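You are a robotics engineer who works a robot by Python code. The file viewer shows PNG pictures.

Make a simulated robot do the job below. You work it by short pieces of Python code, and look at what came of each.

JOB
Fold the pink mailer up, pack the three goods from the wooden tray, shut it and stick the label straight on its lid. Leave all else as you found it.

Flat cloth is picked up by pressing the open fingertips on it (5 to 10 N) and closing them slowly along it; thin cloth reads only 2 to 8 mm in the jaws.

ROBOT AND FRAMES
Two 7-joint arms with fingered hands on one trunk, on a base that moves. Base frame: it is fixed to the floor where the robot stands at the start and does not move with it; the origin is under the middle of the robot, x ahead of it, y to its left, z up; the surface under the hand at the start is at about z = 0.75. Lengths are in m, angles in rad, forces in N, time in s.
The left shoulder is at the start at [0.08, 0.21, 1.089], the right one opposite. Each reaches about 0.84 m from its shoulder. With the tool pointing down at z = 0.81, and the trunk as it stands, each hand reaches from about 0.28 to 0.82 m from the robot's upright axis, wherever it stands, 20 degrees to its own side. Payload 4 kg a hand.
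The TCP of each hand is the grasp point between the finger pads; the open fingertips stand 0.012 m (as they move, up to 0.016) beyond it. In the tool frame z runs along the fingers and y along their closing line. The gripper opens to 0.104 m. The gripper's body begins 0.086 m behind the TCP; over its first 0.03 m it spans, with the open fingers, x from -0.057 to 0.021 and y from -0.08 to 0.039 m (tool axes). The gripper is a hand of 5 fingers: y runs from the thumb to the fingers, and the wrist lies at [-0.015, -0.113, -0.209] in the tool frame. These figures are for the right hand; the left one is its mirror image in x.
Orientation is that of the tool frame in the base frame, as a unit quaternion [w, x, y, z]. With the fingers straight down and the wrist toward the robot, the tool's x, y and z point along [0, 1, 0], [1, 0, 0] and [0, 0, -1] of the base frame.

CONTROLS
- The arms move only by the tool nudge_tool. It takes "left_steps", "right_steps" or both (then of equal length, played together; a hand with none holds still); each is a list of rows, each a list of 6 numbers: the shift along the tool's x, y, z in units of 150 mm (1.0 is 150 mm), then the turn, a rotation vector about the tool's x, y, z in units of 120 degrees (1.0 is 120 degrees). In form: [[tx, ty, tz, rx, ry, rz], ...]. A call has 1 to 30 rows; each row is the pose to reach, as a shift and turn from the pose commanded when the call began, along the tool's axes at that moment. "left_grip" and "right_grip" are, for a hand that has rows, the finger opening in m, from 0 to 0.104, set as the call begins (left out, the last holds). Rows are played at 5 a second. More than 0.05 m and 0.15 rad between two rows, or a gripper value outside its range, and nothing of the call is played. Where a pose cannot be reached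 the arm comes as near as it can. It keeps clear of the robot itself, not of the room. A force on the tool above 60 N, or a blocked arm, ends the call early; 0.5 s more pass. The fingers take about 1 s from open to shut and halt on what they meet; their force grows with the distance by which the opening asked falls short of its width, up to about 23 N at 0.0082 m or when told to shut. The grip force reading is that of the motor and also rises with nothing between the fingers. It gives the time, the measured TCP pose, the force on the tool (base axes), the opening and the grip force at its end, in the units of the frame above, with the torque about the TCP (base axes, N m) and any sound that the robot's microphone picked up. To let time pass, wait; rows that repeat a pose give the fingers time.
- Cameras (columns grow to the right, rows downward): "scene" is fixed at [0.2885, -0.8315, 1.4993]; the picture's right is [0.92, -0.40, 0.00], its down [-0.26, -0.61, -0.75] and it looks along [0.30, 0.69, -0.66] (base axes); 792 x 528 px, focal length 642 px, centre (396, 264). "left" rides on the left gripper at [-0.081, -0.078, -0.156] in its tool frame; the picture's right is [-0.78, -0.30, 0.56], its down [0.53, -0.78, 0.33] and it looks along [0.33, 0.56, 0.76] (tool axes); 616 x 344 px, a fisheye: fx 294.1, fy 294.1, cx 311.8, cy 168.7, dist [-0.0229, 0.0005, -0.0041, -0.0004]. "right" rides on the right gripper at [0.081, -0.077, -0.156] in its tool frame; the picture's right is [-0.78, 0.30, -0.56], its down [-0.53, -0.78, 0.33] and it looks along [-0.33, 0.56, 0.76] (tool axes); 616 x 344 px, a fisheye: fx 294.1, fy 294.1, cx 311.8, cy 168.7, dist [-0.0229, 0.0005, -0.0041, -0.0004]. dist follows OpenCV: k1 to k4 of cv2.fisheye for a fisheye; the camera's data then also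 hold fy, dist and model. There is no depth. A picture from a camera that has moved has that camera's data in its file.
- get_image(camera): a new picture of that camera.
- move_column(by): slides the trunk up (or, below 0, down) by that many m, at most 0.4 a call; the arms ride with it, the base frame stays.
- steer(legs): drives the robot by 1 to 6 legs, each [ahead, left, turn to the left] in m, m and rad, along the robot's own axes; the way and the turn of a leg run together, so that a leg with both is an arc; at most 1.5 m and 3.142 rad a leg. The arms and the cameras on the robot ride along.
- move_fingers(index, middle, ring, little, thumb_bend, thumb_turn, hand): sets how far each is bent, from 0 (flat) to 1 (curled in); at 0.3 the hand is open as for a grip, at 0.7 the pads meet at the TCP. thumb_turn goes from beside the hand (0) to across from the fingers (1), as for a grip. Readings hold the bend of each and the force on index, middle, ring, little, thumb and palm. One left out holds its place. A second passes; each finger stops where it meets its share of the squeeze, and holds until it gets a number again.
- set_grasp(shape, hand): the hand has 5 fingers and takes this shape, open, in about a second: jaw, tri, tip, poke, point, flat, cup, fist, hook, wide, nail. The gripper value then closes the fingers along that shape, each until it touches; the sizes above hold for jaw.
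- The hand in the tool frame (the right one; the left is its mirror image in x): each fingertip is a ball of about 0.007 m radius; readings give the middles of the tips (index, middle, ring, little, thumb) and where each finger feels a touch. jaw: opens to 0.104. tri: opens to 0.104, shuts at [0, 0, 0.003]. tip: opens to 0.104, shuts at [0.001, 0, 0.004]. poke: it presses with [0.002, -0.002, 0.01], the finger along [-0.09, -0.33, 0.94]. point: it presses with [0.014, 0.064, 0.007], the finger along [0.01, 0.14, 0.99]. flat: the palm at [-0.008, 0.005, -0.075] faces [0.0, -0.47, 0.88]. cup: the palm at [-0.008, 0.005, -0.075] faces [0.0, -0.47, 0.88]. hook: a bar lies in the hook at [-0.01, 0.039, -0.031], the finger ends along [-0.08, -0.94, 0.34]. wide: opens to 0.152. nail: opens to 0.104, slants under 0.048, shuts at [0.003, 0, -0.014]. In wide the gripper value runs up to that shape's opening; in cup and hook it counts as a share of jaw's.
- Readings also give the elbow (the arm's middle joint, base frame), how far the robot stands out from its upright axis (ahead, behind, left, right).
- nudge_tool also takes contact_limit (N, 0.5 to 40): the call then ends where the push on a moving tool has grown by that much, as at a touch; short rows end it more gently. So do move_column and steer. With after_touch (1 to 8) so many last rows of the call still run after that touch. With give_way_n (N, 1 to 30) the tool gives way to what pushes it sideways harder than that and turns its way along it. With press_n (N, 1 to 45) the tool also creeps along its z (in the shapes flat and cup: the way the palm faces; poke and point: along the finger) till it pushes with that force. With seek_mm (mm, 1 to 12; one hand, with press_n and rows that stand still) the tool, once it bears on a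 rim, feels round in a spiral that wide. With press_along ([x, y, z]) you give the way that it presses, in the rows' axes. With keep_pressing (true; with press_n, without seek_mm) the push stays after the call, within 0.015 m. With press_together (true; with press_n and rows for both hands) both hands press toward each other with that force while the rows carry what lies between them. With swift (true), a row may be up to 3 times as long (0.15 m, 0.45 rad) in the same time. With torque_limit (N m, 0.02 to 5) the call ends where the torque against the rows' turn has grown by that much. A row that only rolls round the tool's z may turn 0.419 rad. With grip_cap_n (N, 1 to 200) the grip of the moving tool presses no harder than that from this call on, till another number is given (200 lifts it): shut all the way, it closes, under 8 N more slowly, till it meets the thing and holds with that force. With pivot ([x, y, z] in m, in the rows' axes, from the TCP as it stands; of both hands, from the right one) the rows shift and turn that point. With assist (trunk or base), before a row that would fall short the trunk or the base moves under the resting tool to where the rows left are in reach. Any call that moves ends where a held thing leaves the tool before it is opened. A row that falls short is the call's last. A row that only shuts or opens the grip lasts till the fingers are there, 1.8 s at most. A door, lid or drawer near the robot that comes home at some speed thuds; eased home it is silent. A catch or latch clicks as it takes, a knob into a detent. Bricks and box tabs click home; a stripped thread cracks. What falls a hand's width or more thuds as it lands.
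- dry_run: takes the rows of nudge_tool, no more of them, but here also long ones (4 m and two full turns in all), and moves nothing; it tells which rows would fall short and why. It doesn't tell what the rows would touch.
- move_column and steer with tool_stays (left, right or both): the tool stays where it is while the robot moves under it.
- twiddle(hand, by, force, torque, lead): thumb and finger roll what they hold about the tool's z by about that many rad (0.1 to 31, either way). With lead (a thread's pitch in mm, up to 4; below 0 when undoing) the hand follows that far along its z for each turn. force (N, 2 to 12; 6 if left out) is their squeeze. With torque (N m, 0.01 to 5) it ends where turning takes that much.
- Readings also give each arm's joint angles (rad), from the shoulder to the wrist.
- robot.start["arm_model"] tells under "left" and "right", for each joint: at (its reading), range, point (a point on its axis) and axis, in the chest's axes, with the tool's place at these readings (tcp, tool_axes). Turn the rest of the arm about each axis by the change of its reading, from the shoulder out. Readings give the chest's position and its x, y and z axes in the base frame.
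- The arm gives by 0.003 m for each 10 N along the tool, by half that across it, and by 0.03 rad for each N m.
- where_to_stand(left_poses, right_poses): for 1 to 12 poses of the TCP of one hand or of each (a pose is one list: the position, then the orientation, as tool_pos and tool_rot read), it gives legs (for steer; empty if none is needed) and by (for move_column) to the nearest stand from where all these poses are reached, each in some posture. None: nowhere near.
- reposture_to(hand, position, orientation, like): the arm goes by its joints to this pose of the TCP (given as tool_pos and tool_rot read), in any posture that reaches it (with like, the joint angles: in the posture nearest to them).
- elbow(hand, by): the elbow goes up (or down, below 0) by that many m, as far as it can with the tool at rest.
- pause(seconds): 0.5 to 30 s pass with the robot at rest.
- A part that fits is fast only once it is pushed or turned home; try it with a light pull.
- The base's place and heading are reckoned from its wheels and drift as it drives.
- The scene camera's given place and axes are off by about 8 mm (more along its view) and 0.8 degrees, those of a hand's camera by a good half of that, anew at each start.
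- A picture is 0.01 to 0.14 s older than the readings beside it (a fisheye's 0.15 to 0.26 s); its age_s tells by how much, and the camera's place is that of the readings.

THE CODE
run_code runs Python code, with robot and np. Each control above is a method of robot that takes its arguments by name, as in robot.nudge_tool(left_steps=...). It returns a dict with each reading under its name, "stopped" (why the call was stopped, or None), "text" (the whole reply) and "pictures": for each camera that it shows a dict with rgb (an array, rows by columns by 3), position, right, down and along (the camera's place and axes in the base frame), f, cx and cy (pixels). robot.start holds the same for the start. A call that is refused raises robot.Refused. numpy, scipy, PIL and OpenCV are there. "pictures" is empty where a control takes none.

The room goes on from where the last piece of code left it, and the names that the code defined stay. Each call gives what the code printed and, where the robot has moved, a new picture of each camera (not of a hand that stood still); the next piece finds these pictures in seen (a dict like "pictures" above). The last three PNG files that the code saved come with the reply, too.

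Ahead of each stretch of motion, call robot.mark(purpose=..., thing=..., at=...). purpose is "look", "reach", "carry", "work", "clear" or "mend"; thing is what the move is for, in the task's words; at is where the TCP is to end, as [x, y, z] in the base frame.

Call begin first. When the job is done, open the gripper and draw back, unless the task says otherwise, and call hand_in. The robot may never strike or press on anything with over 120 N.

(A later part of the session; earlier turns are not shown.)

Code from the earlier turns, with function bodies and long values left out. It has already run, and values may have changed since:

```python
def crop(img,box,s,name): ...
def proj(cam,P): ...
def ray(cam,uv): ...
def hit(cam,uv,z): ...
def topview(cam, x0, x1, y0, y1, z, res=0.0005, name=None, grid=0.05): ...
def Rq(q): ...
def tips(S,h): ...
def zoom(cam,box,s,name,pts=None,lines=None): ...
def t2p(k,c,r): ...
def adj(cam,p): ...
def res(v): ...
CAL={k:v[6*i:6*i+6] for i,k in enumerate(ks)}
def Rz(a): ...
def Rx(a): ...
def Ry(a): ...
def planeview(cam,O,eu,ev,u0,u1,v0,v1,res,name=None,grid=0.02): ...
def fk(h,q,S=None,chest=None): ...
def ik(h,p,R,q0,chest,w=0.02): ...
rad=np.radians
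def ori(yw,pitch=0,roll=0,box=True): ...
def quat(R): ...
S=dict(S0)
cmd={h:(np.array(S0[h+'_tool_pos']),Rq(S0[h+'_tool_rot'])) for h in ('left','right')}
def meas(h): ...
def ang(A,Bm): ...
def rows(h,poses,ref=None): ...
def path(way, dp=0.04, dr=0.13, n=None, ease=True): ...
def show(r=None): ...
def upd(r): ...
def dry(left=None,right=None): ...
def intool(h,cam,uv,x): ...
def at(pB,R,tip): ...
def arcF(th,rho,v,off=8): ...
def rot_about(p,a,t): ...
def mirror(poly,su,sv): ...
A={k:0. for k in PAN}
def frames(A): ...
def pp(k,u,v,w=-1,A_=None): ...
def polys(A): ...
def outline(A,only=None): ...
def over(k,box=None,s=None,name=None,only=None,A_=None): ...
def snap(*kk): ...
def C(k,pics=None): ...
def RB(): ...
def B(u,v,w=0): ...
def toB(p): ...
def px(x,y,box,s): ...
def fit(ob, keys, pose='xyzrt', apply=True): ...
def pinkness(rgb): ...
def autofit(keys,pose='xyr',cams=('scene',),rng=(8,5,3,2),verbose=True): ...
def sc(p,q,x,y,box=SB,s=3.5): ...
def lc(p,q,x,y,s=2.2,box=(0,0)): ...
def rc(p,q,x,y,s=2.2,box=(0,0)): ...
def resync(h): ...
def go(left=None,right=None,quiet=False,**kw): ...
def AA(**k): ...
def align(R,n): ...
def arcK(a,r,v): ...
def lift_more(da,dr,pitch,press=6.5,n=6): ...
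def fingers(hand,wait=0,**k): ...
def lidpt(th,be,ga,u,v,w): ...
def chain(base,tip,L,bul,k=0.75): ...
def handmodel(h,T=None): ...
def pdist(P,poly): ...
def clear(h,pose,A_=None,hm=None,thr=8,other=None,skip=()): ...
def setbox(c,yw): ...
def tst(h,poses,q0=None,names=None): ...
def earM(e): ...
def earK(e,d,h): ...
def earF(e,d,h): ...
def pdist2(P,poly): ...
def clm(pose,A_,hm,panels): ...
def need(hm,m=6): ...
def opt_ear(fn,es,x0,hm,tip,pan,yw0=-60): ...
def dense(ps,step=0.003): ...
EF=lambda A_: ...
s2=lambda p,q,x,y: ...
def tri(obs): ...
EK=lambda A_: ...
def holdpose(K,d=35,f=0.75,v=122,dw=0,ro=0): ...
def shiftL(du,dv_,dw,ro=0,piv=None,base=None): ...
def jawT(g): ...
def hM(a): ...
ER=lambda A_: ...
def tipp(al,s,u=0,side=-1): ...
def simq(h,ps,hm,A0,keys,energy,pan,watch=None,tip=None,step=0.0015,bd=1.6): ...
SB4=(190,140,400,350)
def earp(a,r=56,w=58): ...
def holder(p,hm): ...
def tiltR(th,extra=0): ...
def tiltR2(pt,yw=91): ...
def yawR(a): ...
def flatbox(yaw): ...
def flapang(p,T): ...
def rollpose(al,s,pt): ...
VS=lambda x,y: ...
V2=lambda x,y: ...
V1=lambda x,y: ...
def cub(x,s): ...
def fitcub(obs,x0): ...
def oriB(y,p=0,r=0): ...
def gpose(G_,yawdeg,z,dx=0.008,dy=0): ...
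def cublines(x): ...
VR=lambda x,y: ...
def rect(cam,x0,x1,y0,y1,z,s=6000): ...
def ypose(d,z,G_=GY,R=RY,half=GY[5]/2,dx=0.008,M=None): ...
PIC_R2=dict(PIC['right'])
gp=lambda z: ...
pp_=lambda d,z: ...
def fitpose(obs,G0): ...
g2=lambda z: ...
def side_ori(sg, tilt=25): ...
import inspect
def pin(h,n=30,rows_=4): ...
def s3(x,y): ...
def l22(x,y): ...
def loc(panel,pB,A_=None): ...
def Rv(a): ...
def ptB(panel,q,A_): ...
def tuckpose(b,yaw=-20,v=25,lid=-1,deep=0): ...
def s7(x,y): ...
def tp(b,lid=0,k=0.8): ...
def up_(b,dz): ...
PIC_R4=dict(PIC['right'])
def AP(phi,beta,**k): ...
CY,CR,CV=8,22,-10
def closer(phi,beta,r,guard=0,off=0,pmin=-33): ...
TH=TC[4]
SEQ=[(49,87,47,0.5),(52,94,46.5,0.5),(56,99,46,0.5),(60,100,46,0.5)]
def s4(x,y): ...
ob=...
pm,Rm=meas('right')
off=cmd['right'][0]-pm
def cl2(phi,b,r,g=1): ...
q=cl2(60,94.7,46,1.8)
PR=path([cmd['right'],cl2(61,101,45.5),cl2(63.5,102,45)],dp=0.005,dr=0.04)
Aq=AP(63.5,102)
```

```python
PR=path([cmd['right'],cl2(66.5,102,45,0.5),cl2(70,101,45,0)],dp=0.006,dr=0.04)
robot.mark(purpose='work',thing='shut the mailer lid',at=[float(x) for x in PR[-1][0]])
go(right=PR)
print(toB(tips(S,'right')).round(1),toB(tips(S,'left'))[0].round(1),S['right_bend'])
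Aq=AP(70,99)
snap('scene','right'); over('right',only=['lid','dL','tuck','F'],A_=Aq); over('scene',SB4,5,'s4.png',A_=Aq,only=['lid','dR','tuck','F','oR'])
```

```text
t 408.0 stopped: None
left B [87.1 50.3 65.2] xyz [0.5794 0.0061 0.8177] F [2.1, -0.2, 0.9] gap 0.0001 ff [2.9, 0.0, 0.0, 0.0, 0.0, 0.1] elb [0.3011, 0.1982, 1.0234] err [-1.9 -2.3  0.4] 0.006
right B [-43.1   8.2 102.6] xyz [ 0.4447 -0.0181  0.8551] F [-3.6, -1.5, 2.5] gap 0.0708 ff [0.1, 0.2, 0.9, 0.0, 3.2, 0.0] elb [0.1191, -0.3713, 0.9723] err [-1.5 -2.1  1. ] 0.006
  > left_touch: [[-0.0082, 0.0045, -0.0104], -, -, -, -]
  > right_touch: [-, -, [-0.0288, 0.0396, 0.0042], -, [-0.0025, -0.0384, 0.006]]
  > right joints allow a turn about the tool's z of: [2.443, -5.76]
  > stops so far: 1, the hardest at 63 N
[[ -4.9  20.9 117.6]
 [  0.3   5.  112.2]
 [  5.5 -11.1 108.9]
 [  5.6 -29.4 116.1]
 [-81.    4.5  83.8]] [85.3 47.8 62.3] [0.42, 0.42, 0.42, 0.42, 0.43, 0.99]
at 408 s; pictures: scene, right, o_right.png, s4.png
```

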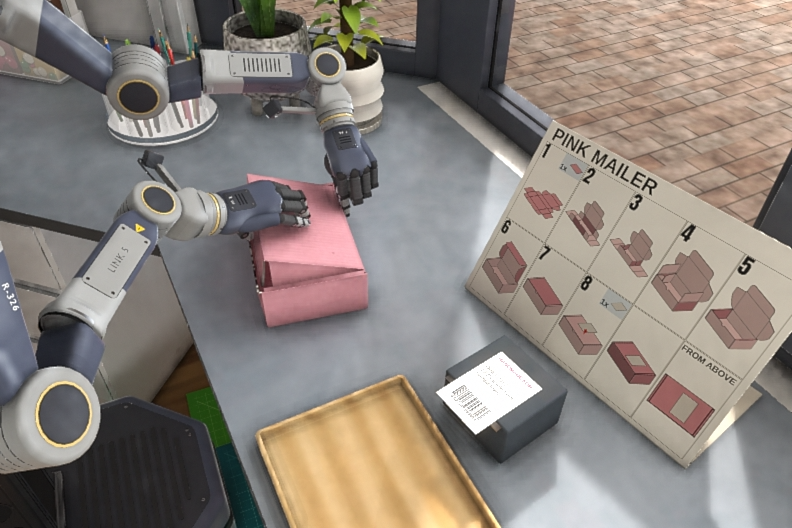

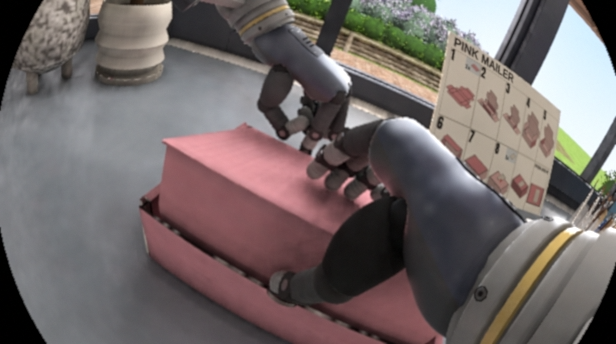

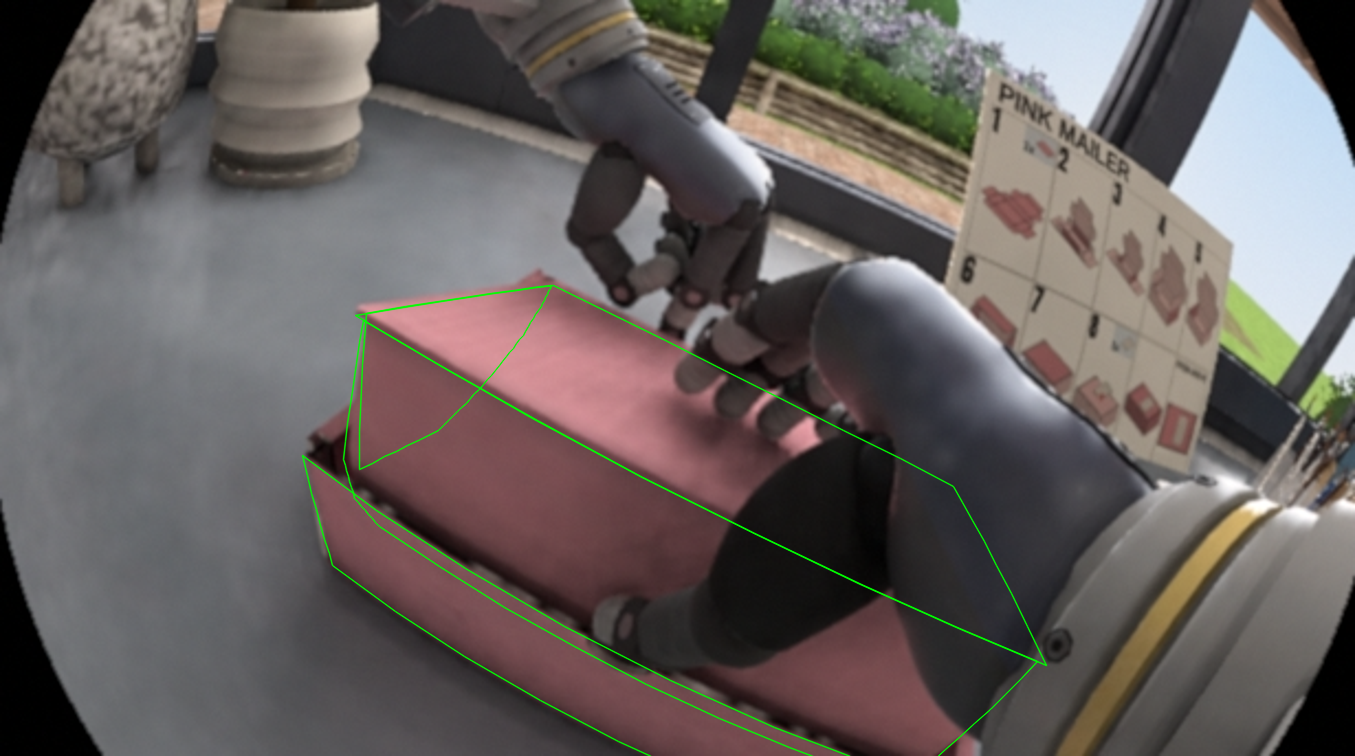

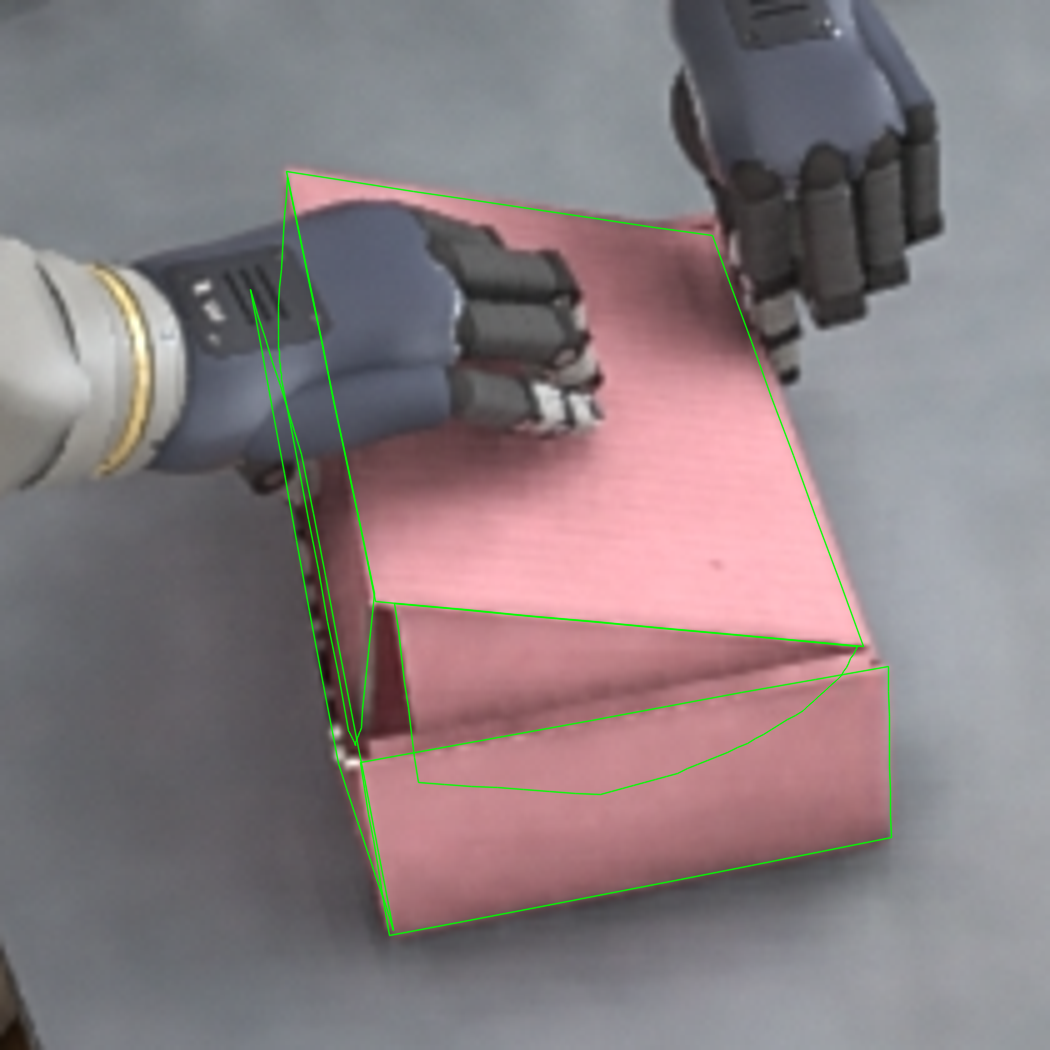

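```python
TC=np.array(S['right_fingertips']); hmC=handmodel('right',TC)
pc,Rc=cmd['right']; f0=toB(pc+Rc@TC[2]); Hh=ptB('K',(154.5,0,-1),A)
def rotH(q,d):
    x,z=q[0]-Hh[0],q[2]-Hh[2]; c,s=np.cos(rad(d)),np.sin(rad(d)); return np.array([Hh[0]+c*x-s*z,q[1],Hh[2]+s*x+c*z])
pit0=closer(70,101,45,0,off=-2)[2]; print(pit0,f0)
def shut(phi,pit,roll=CR,du=0): return at(rotH(f0,phi-70)+[du,0,0],ori(CY,pit,roll),TC[2])
W=[cmd['right'],shut(72,15,22,-1),shut(77,7,20,-2),shut(83,0,18,-3),shut(88.5,-5,16,-3)]
PR=path(W,dp=0.006,dr=0.06)
for q in PR:
    f=toB(q[0]+q[1]@TC[2]); ph=70+np.degrees(np.arctan2(f0[2]-Hh[2],Hh[0]-f0[0])-np.arctan2(f[2]-Hh[2],Hh[0]-f[0]))
    print(round(ph,1),toB(q[0]+q[1]@TC[4]).round(0),clear('right',q,AP(ph,np.interp(ph,[70,90],[97,88])),hmC,thr=6))
dry(None,PR)
```

```text
22.407866162057385 [  6.70846683  -8.81682063 107.8790808 ]
70.2 [-81.   7.  85.] th2/tuck:-6 ring2/lid:0 mid2/lid:1 th2/F:3 idx2/lid:5
70.9 [-83.   7.  88.] th2/tuck:-4 ring2/lid:0 mid2/lid:2 th2/F:5 idx2/lid:6
72.5 [-85.   6.  91.] th2/tuck:-1 ring2/lid:0 mid2/lid:2
74.4 [-86.   6.  93.] ring2/lid:0 th2/tuck:1 mid2/lid:2
76.6 [-88.   7.  95.] ring2/lid:0 mid2/lid:3 th2/tuck:3
78.9 [-90.   7.  97.] ring2/lid:0 mid2/lid:3 th2/tuck:5
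81.7 [-91.   7.  98.] ring2/lid:0 mid2/lid:3
84.6 [-92.   7.  98.] ring2/lid:0 mid2/lid:3
87.4 [-92.   7.  97.] ring2/lid:0 mid2/lid:3
88.8 [-92.   7.  97.] ring2/lid:0 mid2/lid:3
every row is in reach
right fingertips at the last pose, as now bent (base frame): [[0.478, -0.008, 0.843], [0.478, -0.024, 0.839], [0.478, -0.042, 0.838], [0.48, -0.06, 0.846], [0.392, -0.014, 0.85]]
at 408 s; pictures: scene
```

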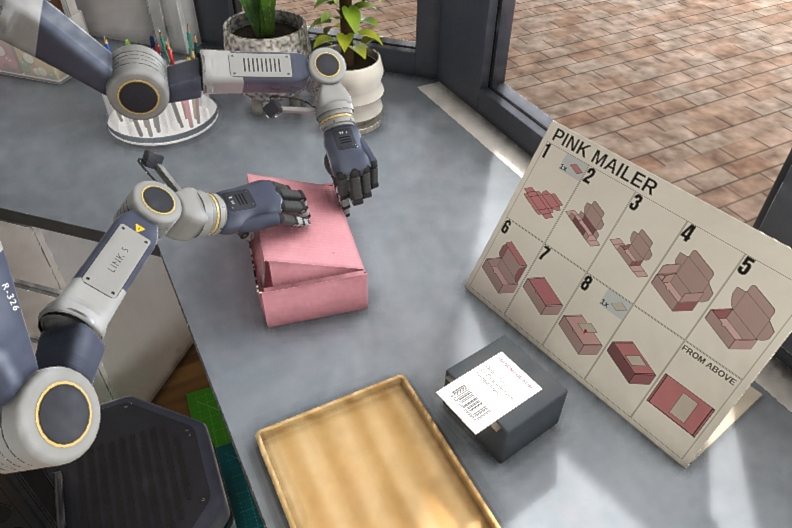

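```python
W=[cmd['right'],shut(72,15,22,-0.5),shut(77,8,20,-1),shut(83,2,18,-1.5),shut(89,-2,16,-1.5)]
PR=path(W,dp=0.006,dr=0.06)
robot.mark(purpose='work',thing='shut the mailer lid',at=[float(x) for x in PR[-1][0]])
go(right=PR)
print(toB(tips(S,'right')).round(1),toB(tips(S,'left'))[0].round(1))
Aq=AP(88,88)
snap('scene','right','left'); over('right',only=['lid','F'],A_=Aq); over('scene',SB4,5,'s4.png',A_=Aq,only=['lid','F','oR']); over('left',only=['lid','F','oL'],A_=Aq)
```

```text
t 410.3 stopped: None
left B [87.2 51.2 62.5] xyz [0.5796 0.007  0.815 ] F [0.1, 1.0, 1.1] gap 0.0001 ff [1.0, 0.0, 0.1, 0.0, 0.1, 0.0] elb [0.3033, 0.2014, 1.0185] err [-1.7 -1.4 -2.3] 0.008
right B [-50.3  10.7  94.7] xyz [ 0.4379 -0.0147  0.8472] F [-0.5, -0.8, 3.0] gap 0.0736 ff [0.0, 0.0, 2.4, 0.1, 0.0, 0.1] elb [0.1884, -0.346, 0.9749] err [-1.  -0.9  0.9] 0.011
  > left_touch: [[-0.0094, 0.007, -0.0122], -, -, -, -]
  > right_touch: [-, -, [-0.0302, 0.0452, 0.0079], -, -]
  > right joints allow a turn about the tool's z of: [1.92, -0.873]
  > stops so far: 1, the hardest at 63 N
[[ -9.3  23.4  92. ]
 [ -9.1   7.3  86.7]
 [ -4.2  -9.6  86.3]
 [  0.2 -27.   94.6]
 [-93.5   6.1  91.8]] [85.2 47.5 59.7]
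at 410 s; pictures: scene, right, o_right.png, s4.png, o_left.png
```

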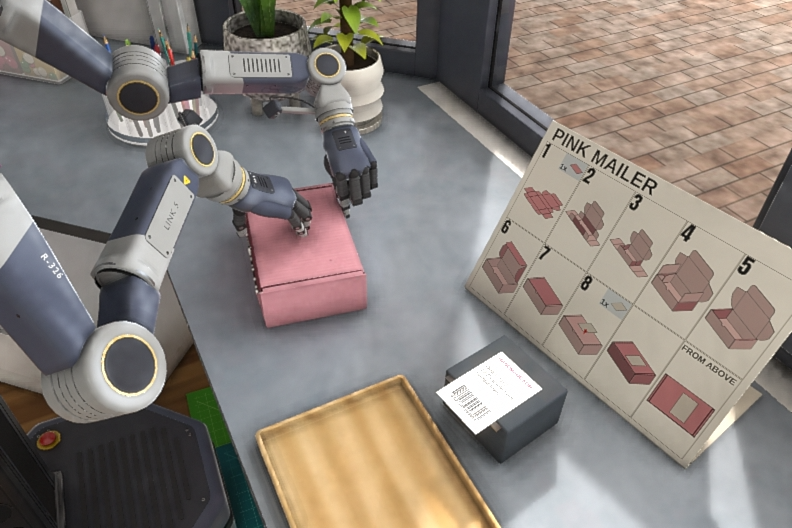

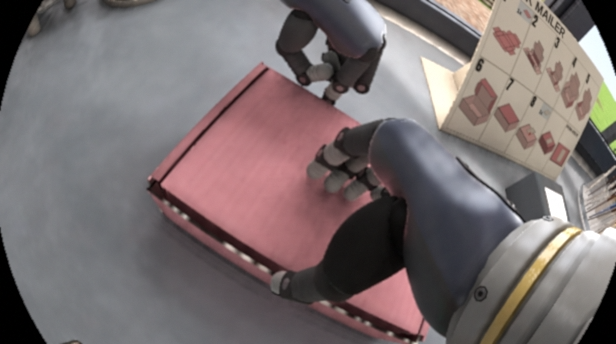

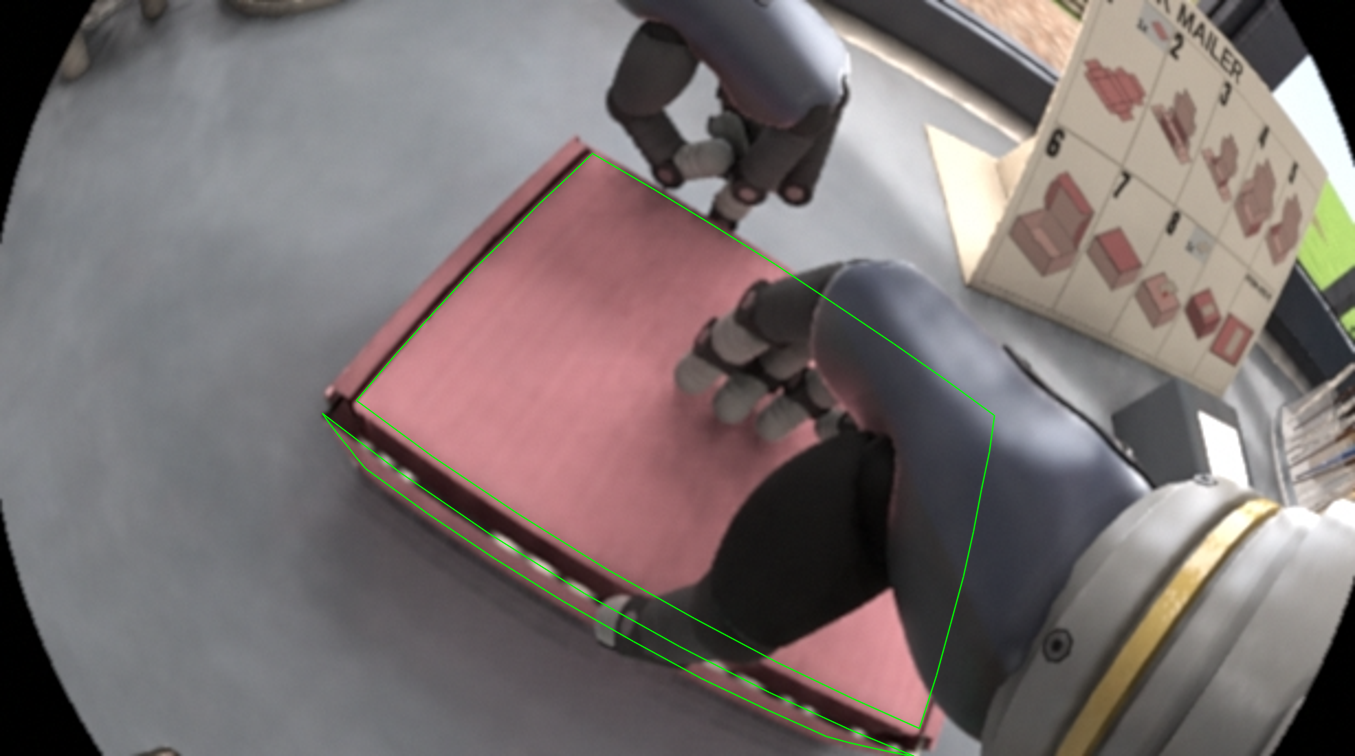

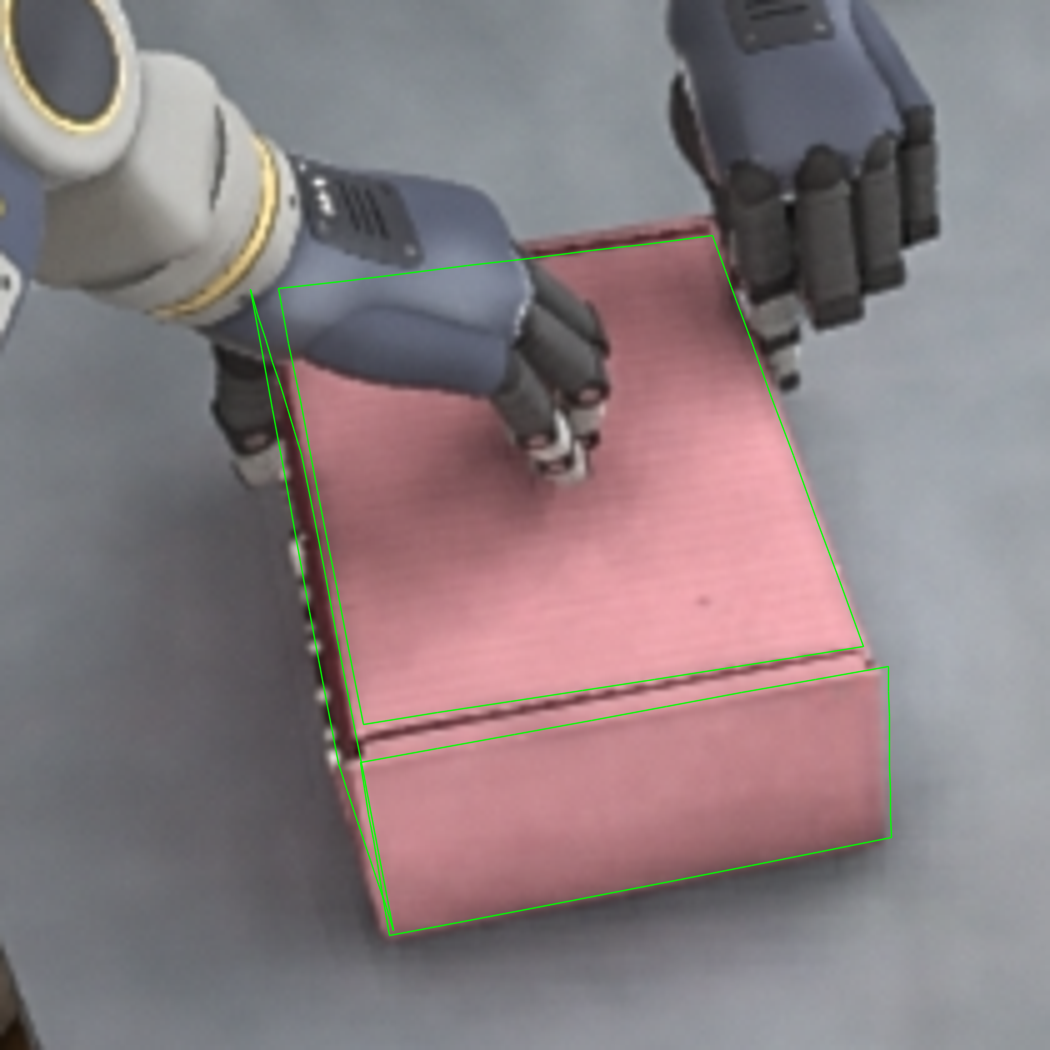

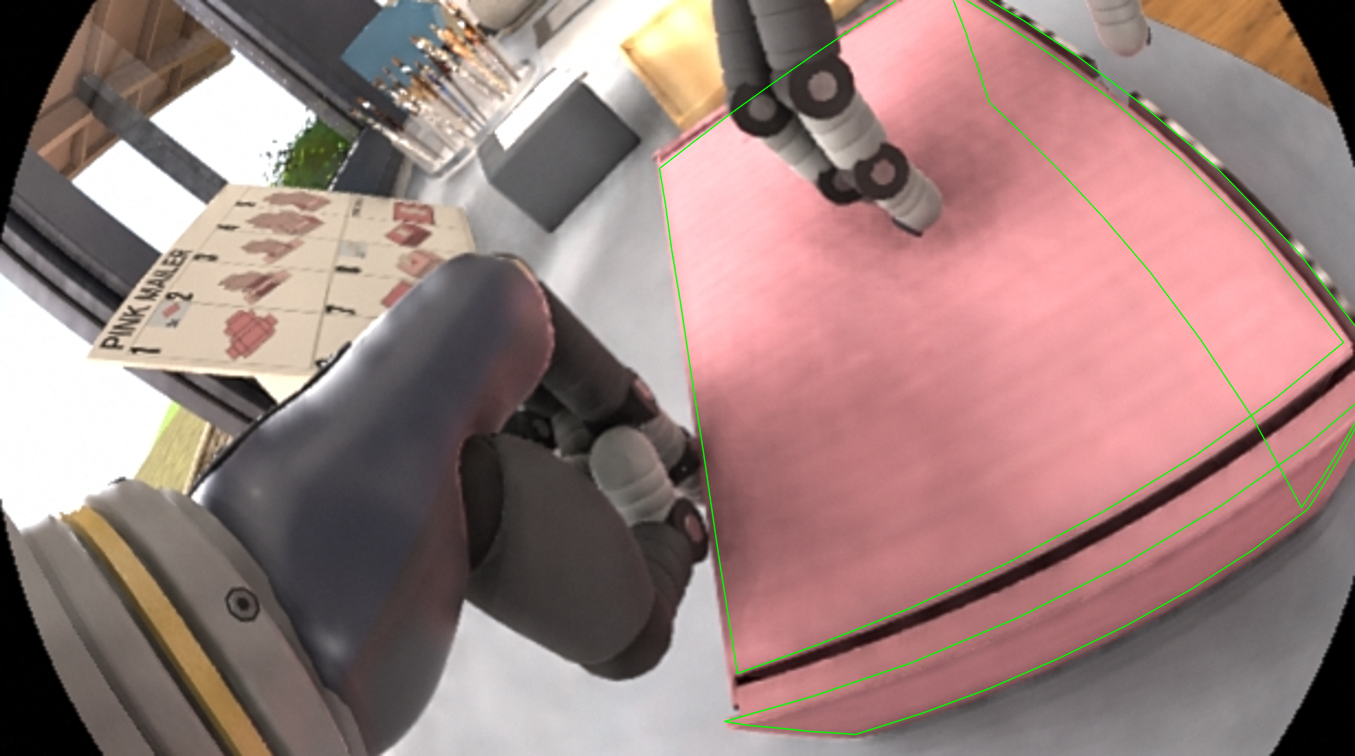

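```python
p,R=cmd['right']
PR=[(p-np.array([0,0,0.003*i]),R) for i in range(1,6)]
robot.mark(purpose='work',thing='press the mailer lid home',at=[float(x) for x in PR[2][0]])
go(right=PR,contact_limit=9)
print(toB(tips(S,'right')).round(1))
Aq=AP(91,88)
snap('scene','right','left'); zoom(C('scene'),SB4,5,'z.png'); over('left',only=['lid','F','oL'],A_=Aq)
```

```text
t 411.6 stopped: stopped in row 4 (right hand): the force on the tool changed by as much as was asked; the commanded pose now lies on the row's line, as far along as the tool got
left B [87.2 51.1 62.4] xyz [0.5796 0.0069 0.8149] F [0.3, 0.0, -0.7] gap 0.0001 ff [0.7, 0.1, 0.0, 0.1, 0.0, 0.0] elb [0.3033, 0.2014, 1.0185] err [-1.7 -1.5 -2.4] 0.008
right B [-50.5  10.   90. ] xyz [ 0.4376 -0.0154  0.8425] F [-0.1, -0.2, 3.9] gap 0.0748 ff [0.1, 0.1, 3.4, 0.0, 0.1, 0.0] elb [0.1844, -0.3433, 0.9708] err [-0.  -0.2  1.1] 0.006
  > left_touch: [[-0.0083, 0.0085, -0.0131], -, -, -, -]
  > right_touch: [-, -, [-0.031, 0.0445, 0.0088], -, -]
  > right joints allow a turn about the tool's z of: [1.92, -0.873]
  > stops so far: 1, the hardest at 63 N
  > stopped in row 4 (right hand): the force on the tool changed by as much as was asked; the commanded pose now lies on the row's line, as far along as the tool got
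[[ -9.5  22.5  87.8]
 [ -6.3   6.6  81.9]
 [ -3.1 -11.2  82.6]
 [ -0.2 -28.   90.5]
 [-93.7   5.6  86.6]]
at 412 s; pictures: scene, right, z.png, o_left.png
```

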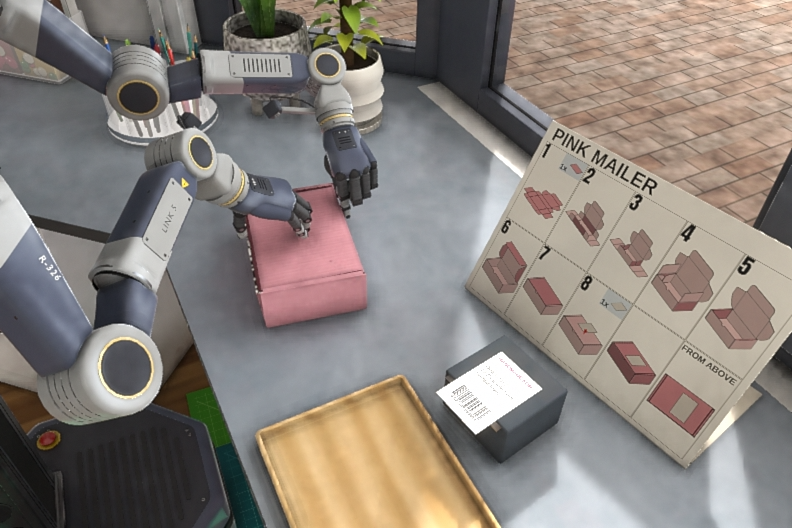

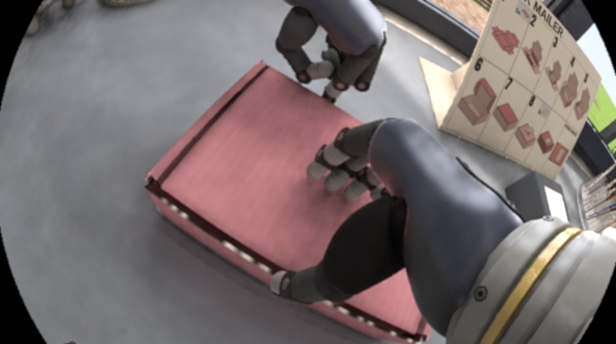

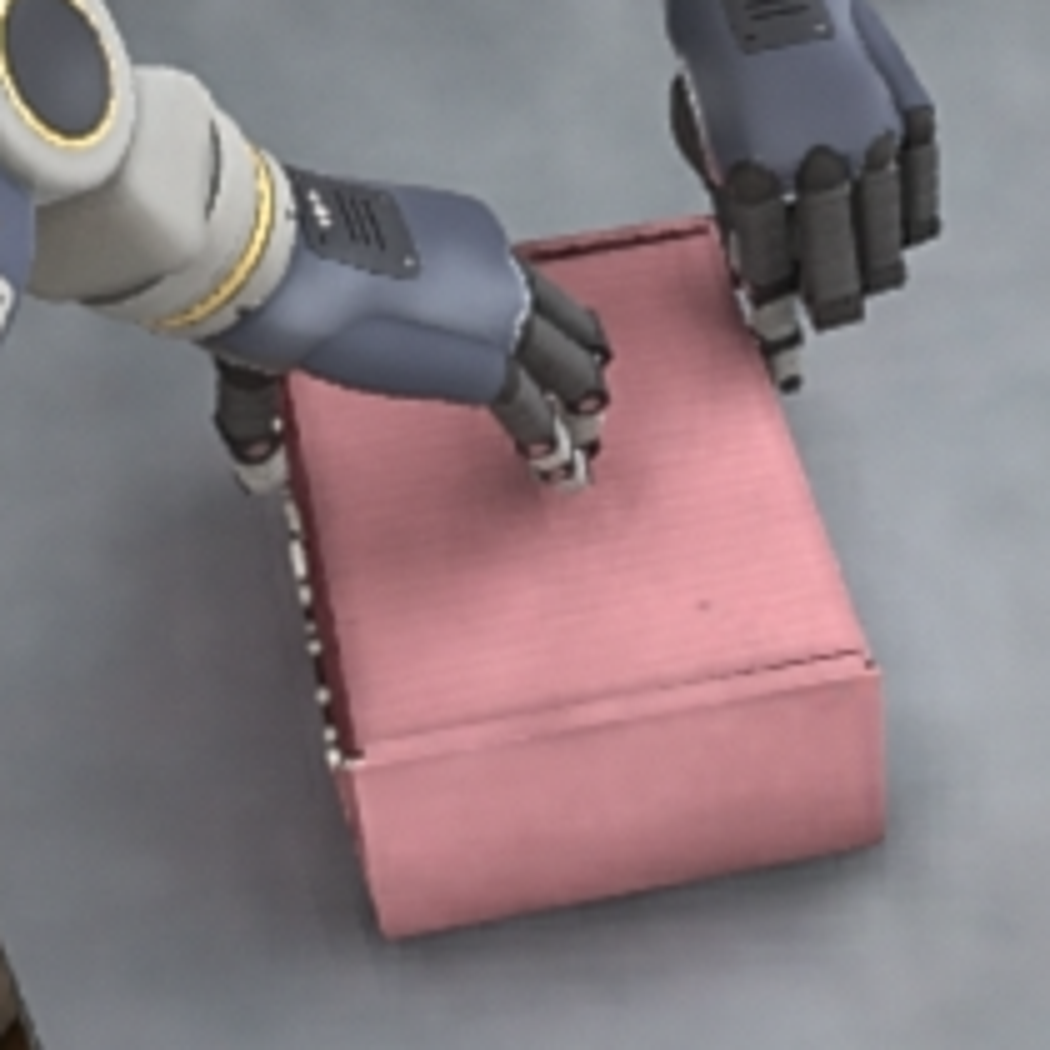

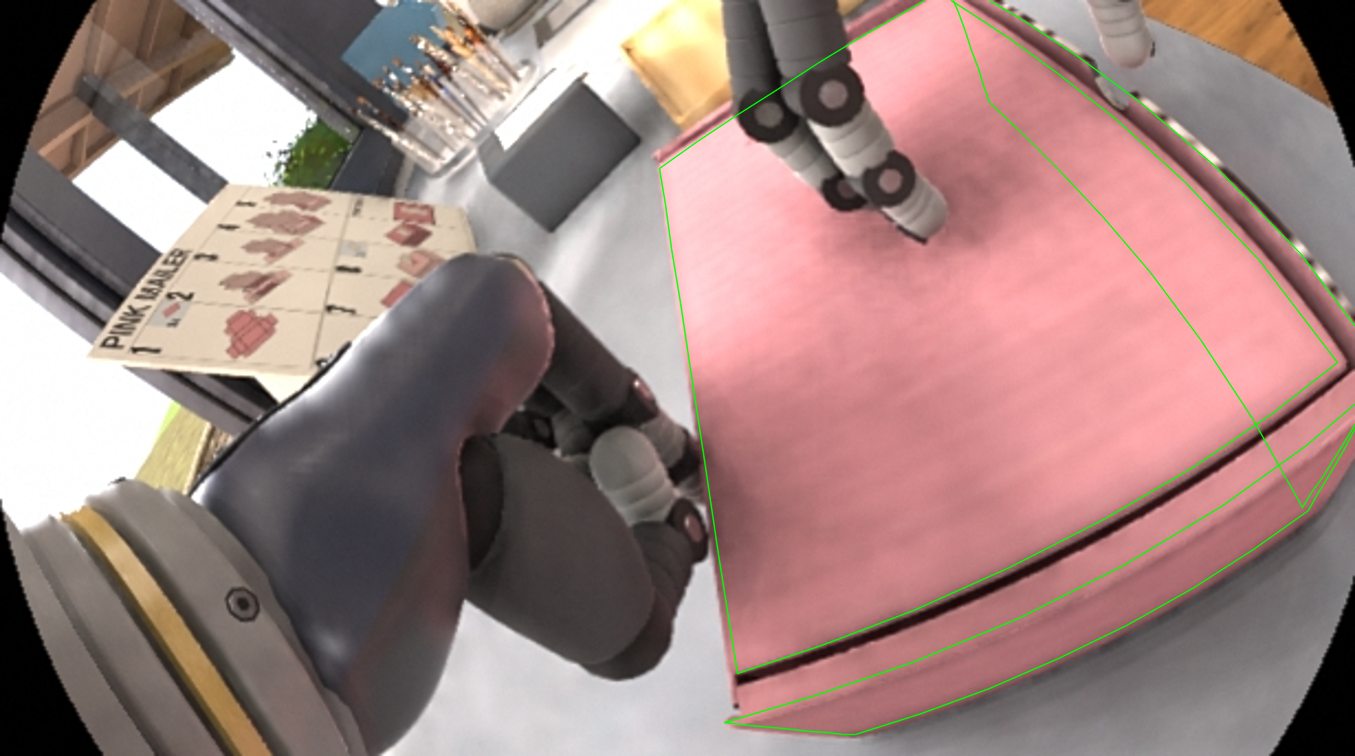

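```python
p,R=cmd['right']; resync('left'); pl,Rl=cmd['left']
PR=[(p+np.array([0,0,z]),R) for z in (0.002,0.006,0.011,0.016)]
PL=[(pl+RB()@np.array([a,a*0.8,a*0.6]),Rl) for a in (0.002,0.005,0.009,0.012)]
robot.mark(purpose='clear',thing='mailer lid',at=[float(x) for x in PR[-1][0]])
go(left=PL,right=PR)
print(toB(tips(S,'right')).round(1))
snap('scene','right','left'); zoom(C('scene'),SB4,5,'z.png'); over('left',only=['lid','F','oL'],A_=Aq)
```

```text
t 413.4 stopped: None
left B [100.5  60.9  70.8] xyz [0.5941 0.0148 0.8233] F [1.1, -0.1, 0.1] gap 0.0001 ff [0.1, 0.1, 0.0, 0.1, 0.1, 0.0] elb [0.318, 0.2006, 1.0333] err [ 1.3 -0.   1.2] 0.002
right B [-51.3  11.5 104.8] xyz [ 0.4371 -0.0138  0.8573] F [0.6, 0.1, -0.1] gap 0.0748 ff [0.0, 0.0, 0.0, 0.0, 0.1, 0.0] elb [0.1924, -0.3385, 0.9723] err [-0.5  1.4 -0.1] 0.014
  > left joints allow a turn about the tool's z of: [0.175, -3.142]
  > right joints allow a turn about the tool's z of: [1.047, -0.873]
  > stops so far: 1, the hardest at 63 N
[[-10.2  24.  101.8]
 [ -7.2   8.1  95.8]
 [ -5.7  -8.9  94.9]
 [ -0.9 -26.5 104.4]
 [-95.2   7.1 102.6]]
at 413 s; pictures: scene, right, left, z.png, o_left.png
```

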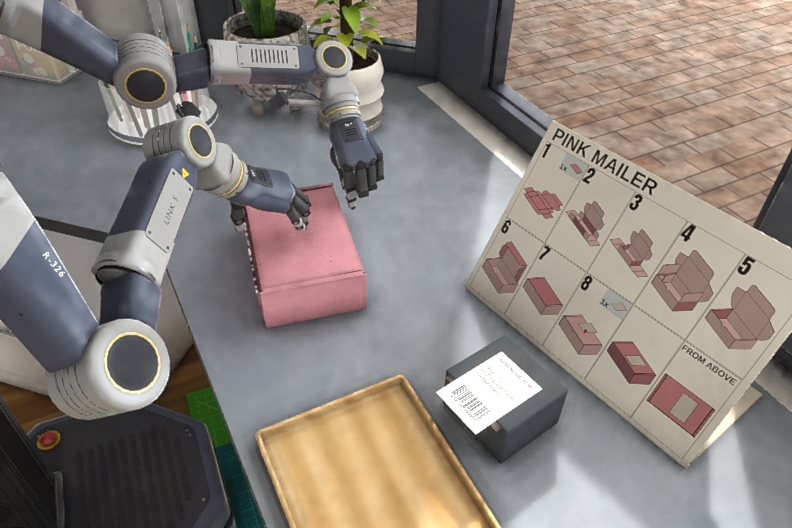

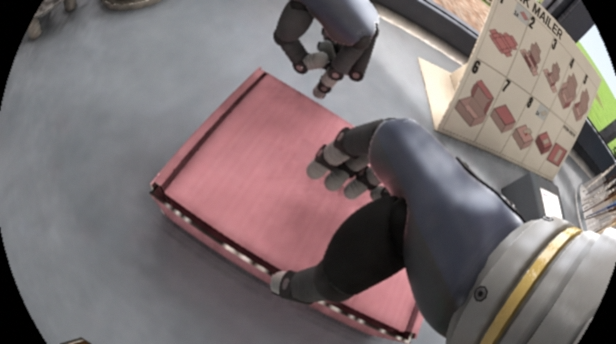

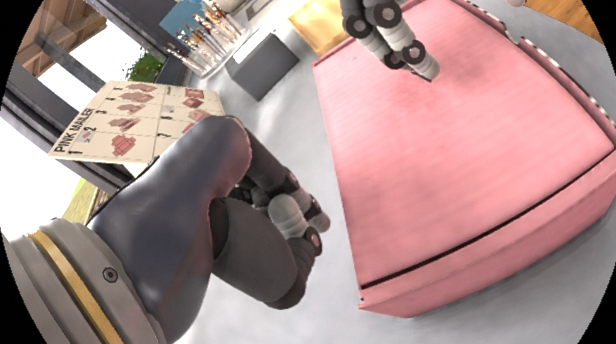

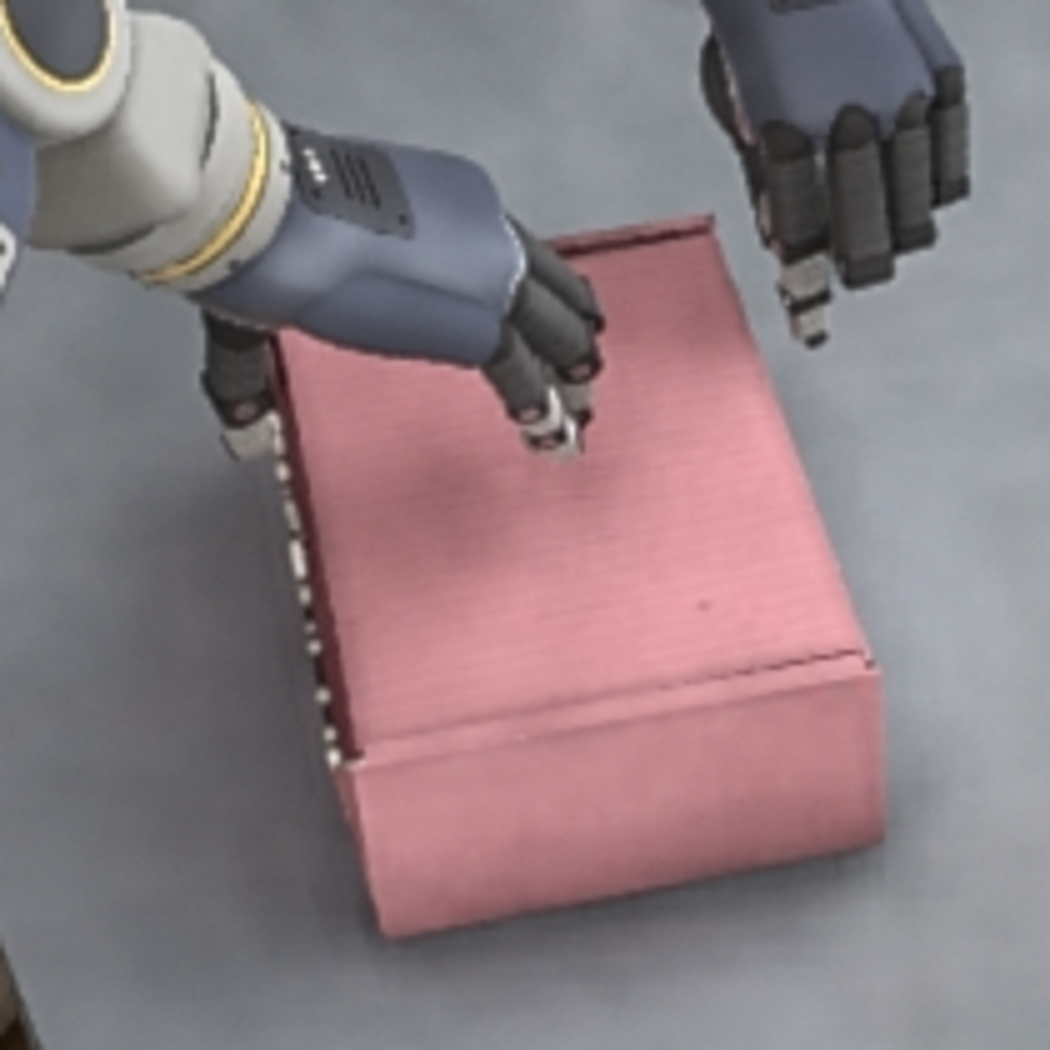

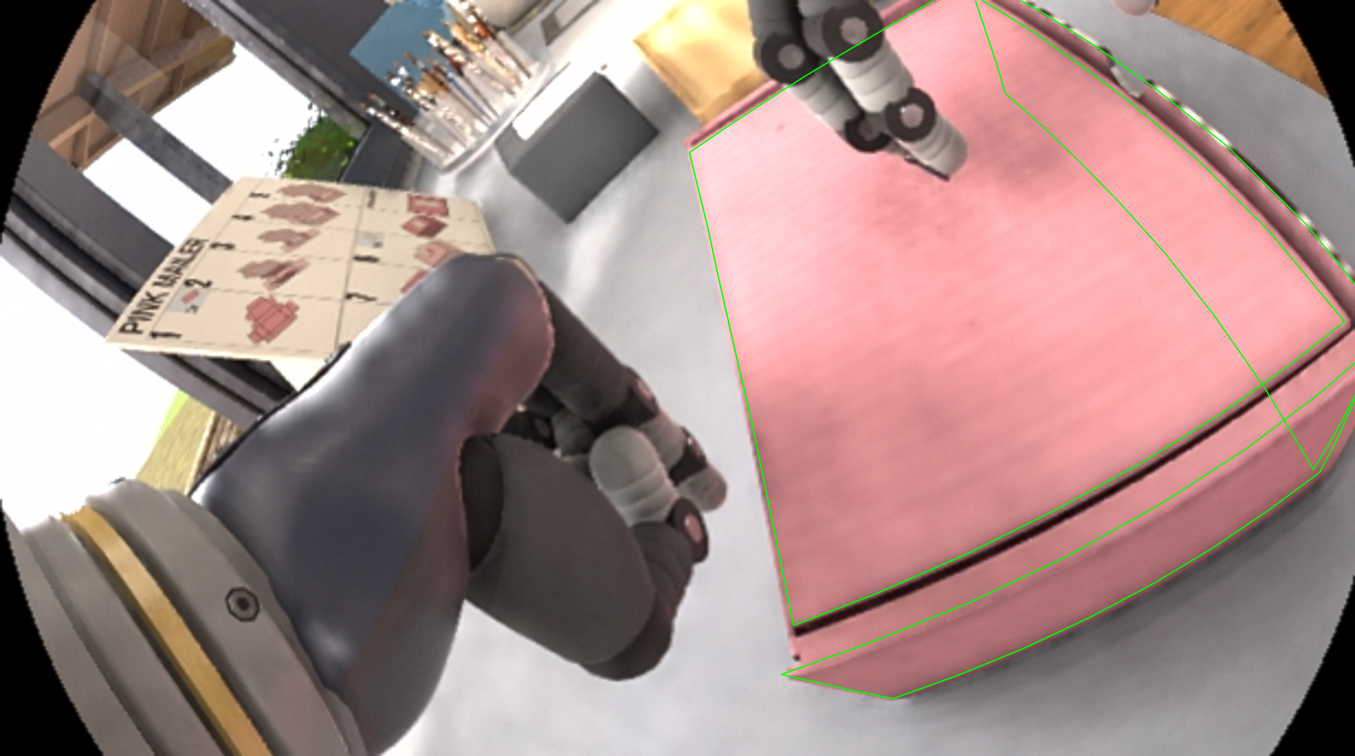

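```python
A.update(AP(91,88))
zoom(C('scene'),(425,325,585,470),7,'z.png')
zoom(adj(PIC_R2,CAL['right']),(0,0,300,200),4.5,'z2.png')
zoom(adj(PIC_R4,CAL['right']),(440,110,616,260),7,'z3.png')
print(CAL); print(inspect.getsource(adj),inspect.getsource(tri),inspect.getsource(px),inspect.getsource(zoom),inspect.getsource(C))
```

```text
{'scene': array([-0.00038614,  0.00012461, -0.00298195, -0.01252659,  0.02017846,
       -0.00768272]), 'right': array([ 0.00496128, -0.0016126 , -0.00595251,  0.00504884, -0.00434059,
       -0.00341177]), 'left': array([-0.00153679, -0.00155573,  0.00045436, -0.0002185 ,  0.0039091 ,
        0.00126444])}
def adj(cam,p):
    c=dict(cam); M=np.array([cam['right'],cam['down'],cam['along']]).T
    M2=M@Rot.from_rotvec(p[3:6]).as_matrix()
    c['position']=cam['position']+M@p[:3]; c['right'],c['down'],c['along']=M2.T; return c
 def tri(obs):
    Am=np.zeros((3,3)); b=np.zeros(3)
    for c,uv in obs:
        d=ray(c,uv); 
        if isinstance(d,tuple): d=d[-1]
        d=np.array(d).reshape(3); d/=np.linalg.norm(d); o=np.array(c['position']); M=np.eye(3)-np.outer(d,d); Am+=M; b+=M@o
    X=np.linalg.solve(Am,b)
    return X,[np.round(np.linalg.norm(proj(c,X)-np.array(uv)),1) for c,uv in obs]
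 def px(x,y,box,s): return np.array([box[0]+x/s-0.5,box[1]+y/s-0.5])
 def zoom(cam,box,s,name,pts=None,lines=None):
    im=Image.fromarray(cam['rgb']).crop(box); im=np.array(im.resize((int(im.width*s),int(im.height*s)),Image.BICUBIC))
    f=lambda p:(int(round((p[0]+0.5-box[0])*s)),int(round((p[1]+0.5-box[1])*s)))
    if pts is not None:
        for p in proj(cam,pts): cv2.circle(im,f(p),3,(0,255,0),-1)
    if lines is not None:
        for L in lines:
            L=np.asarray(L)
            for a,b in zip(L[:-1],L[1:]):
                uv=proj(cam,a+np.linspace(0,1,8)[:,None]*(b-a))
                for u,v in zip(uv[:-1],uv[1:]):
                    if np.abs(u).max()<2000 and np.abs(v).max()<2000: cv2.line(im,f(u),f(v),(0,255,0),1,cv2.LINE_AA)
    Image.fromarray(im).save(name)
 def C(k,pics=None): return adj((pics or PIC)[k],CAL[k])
at 413 s; pictures: z.png, z2.png, z3.png
```

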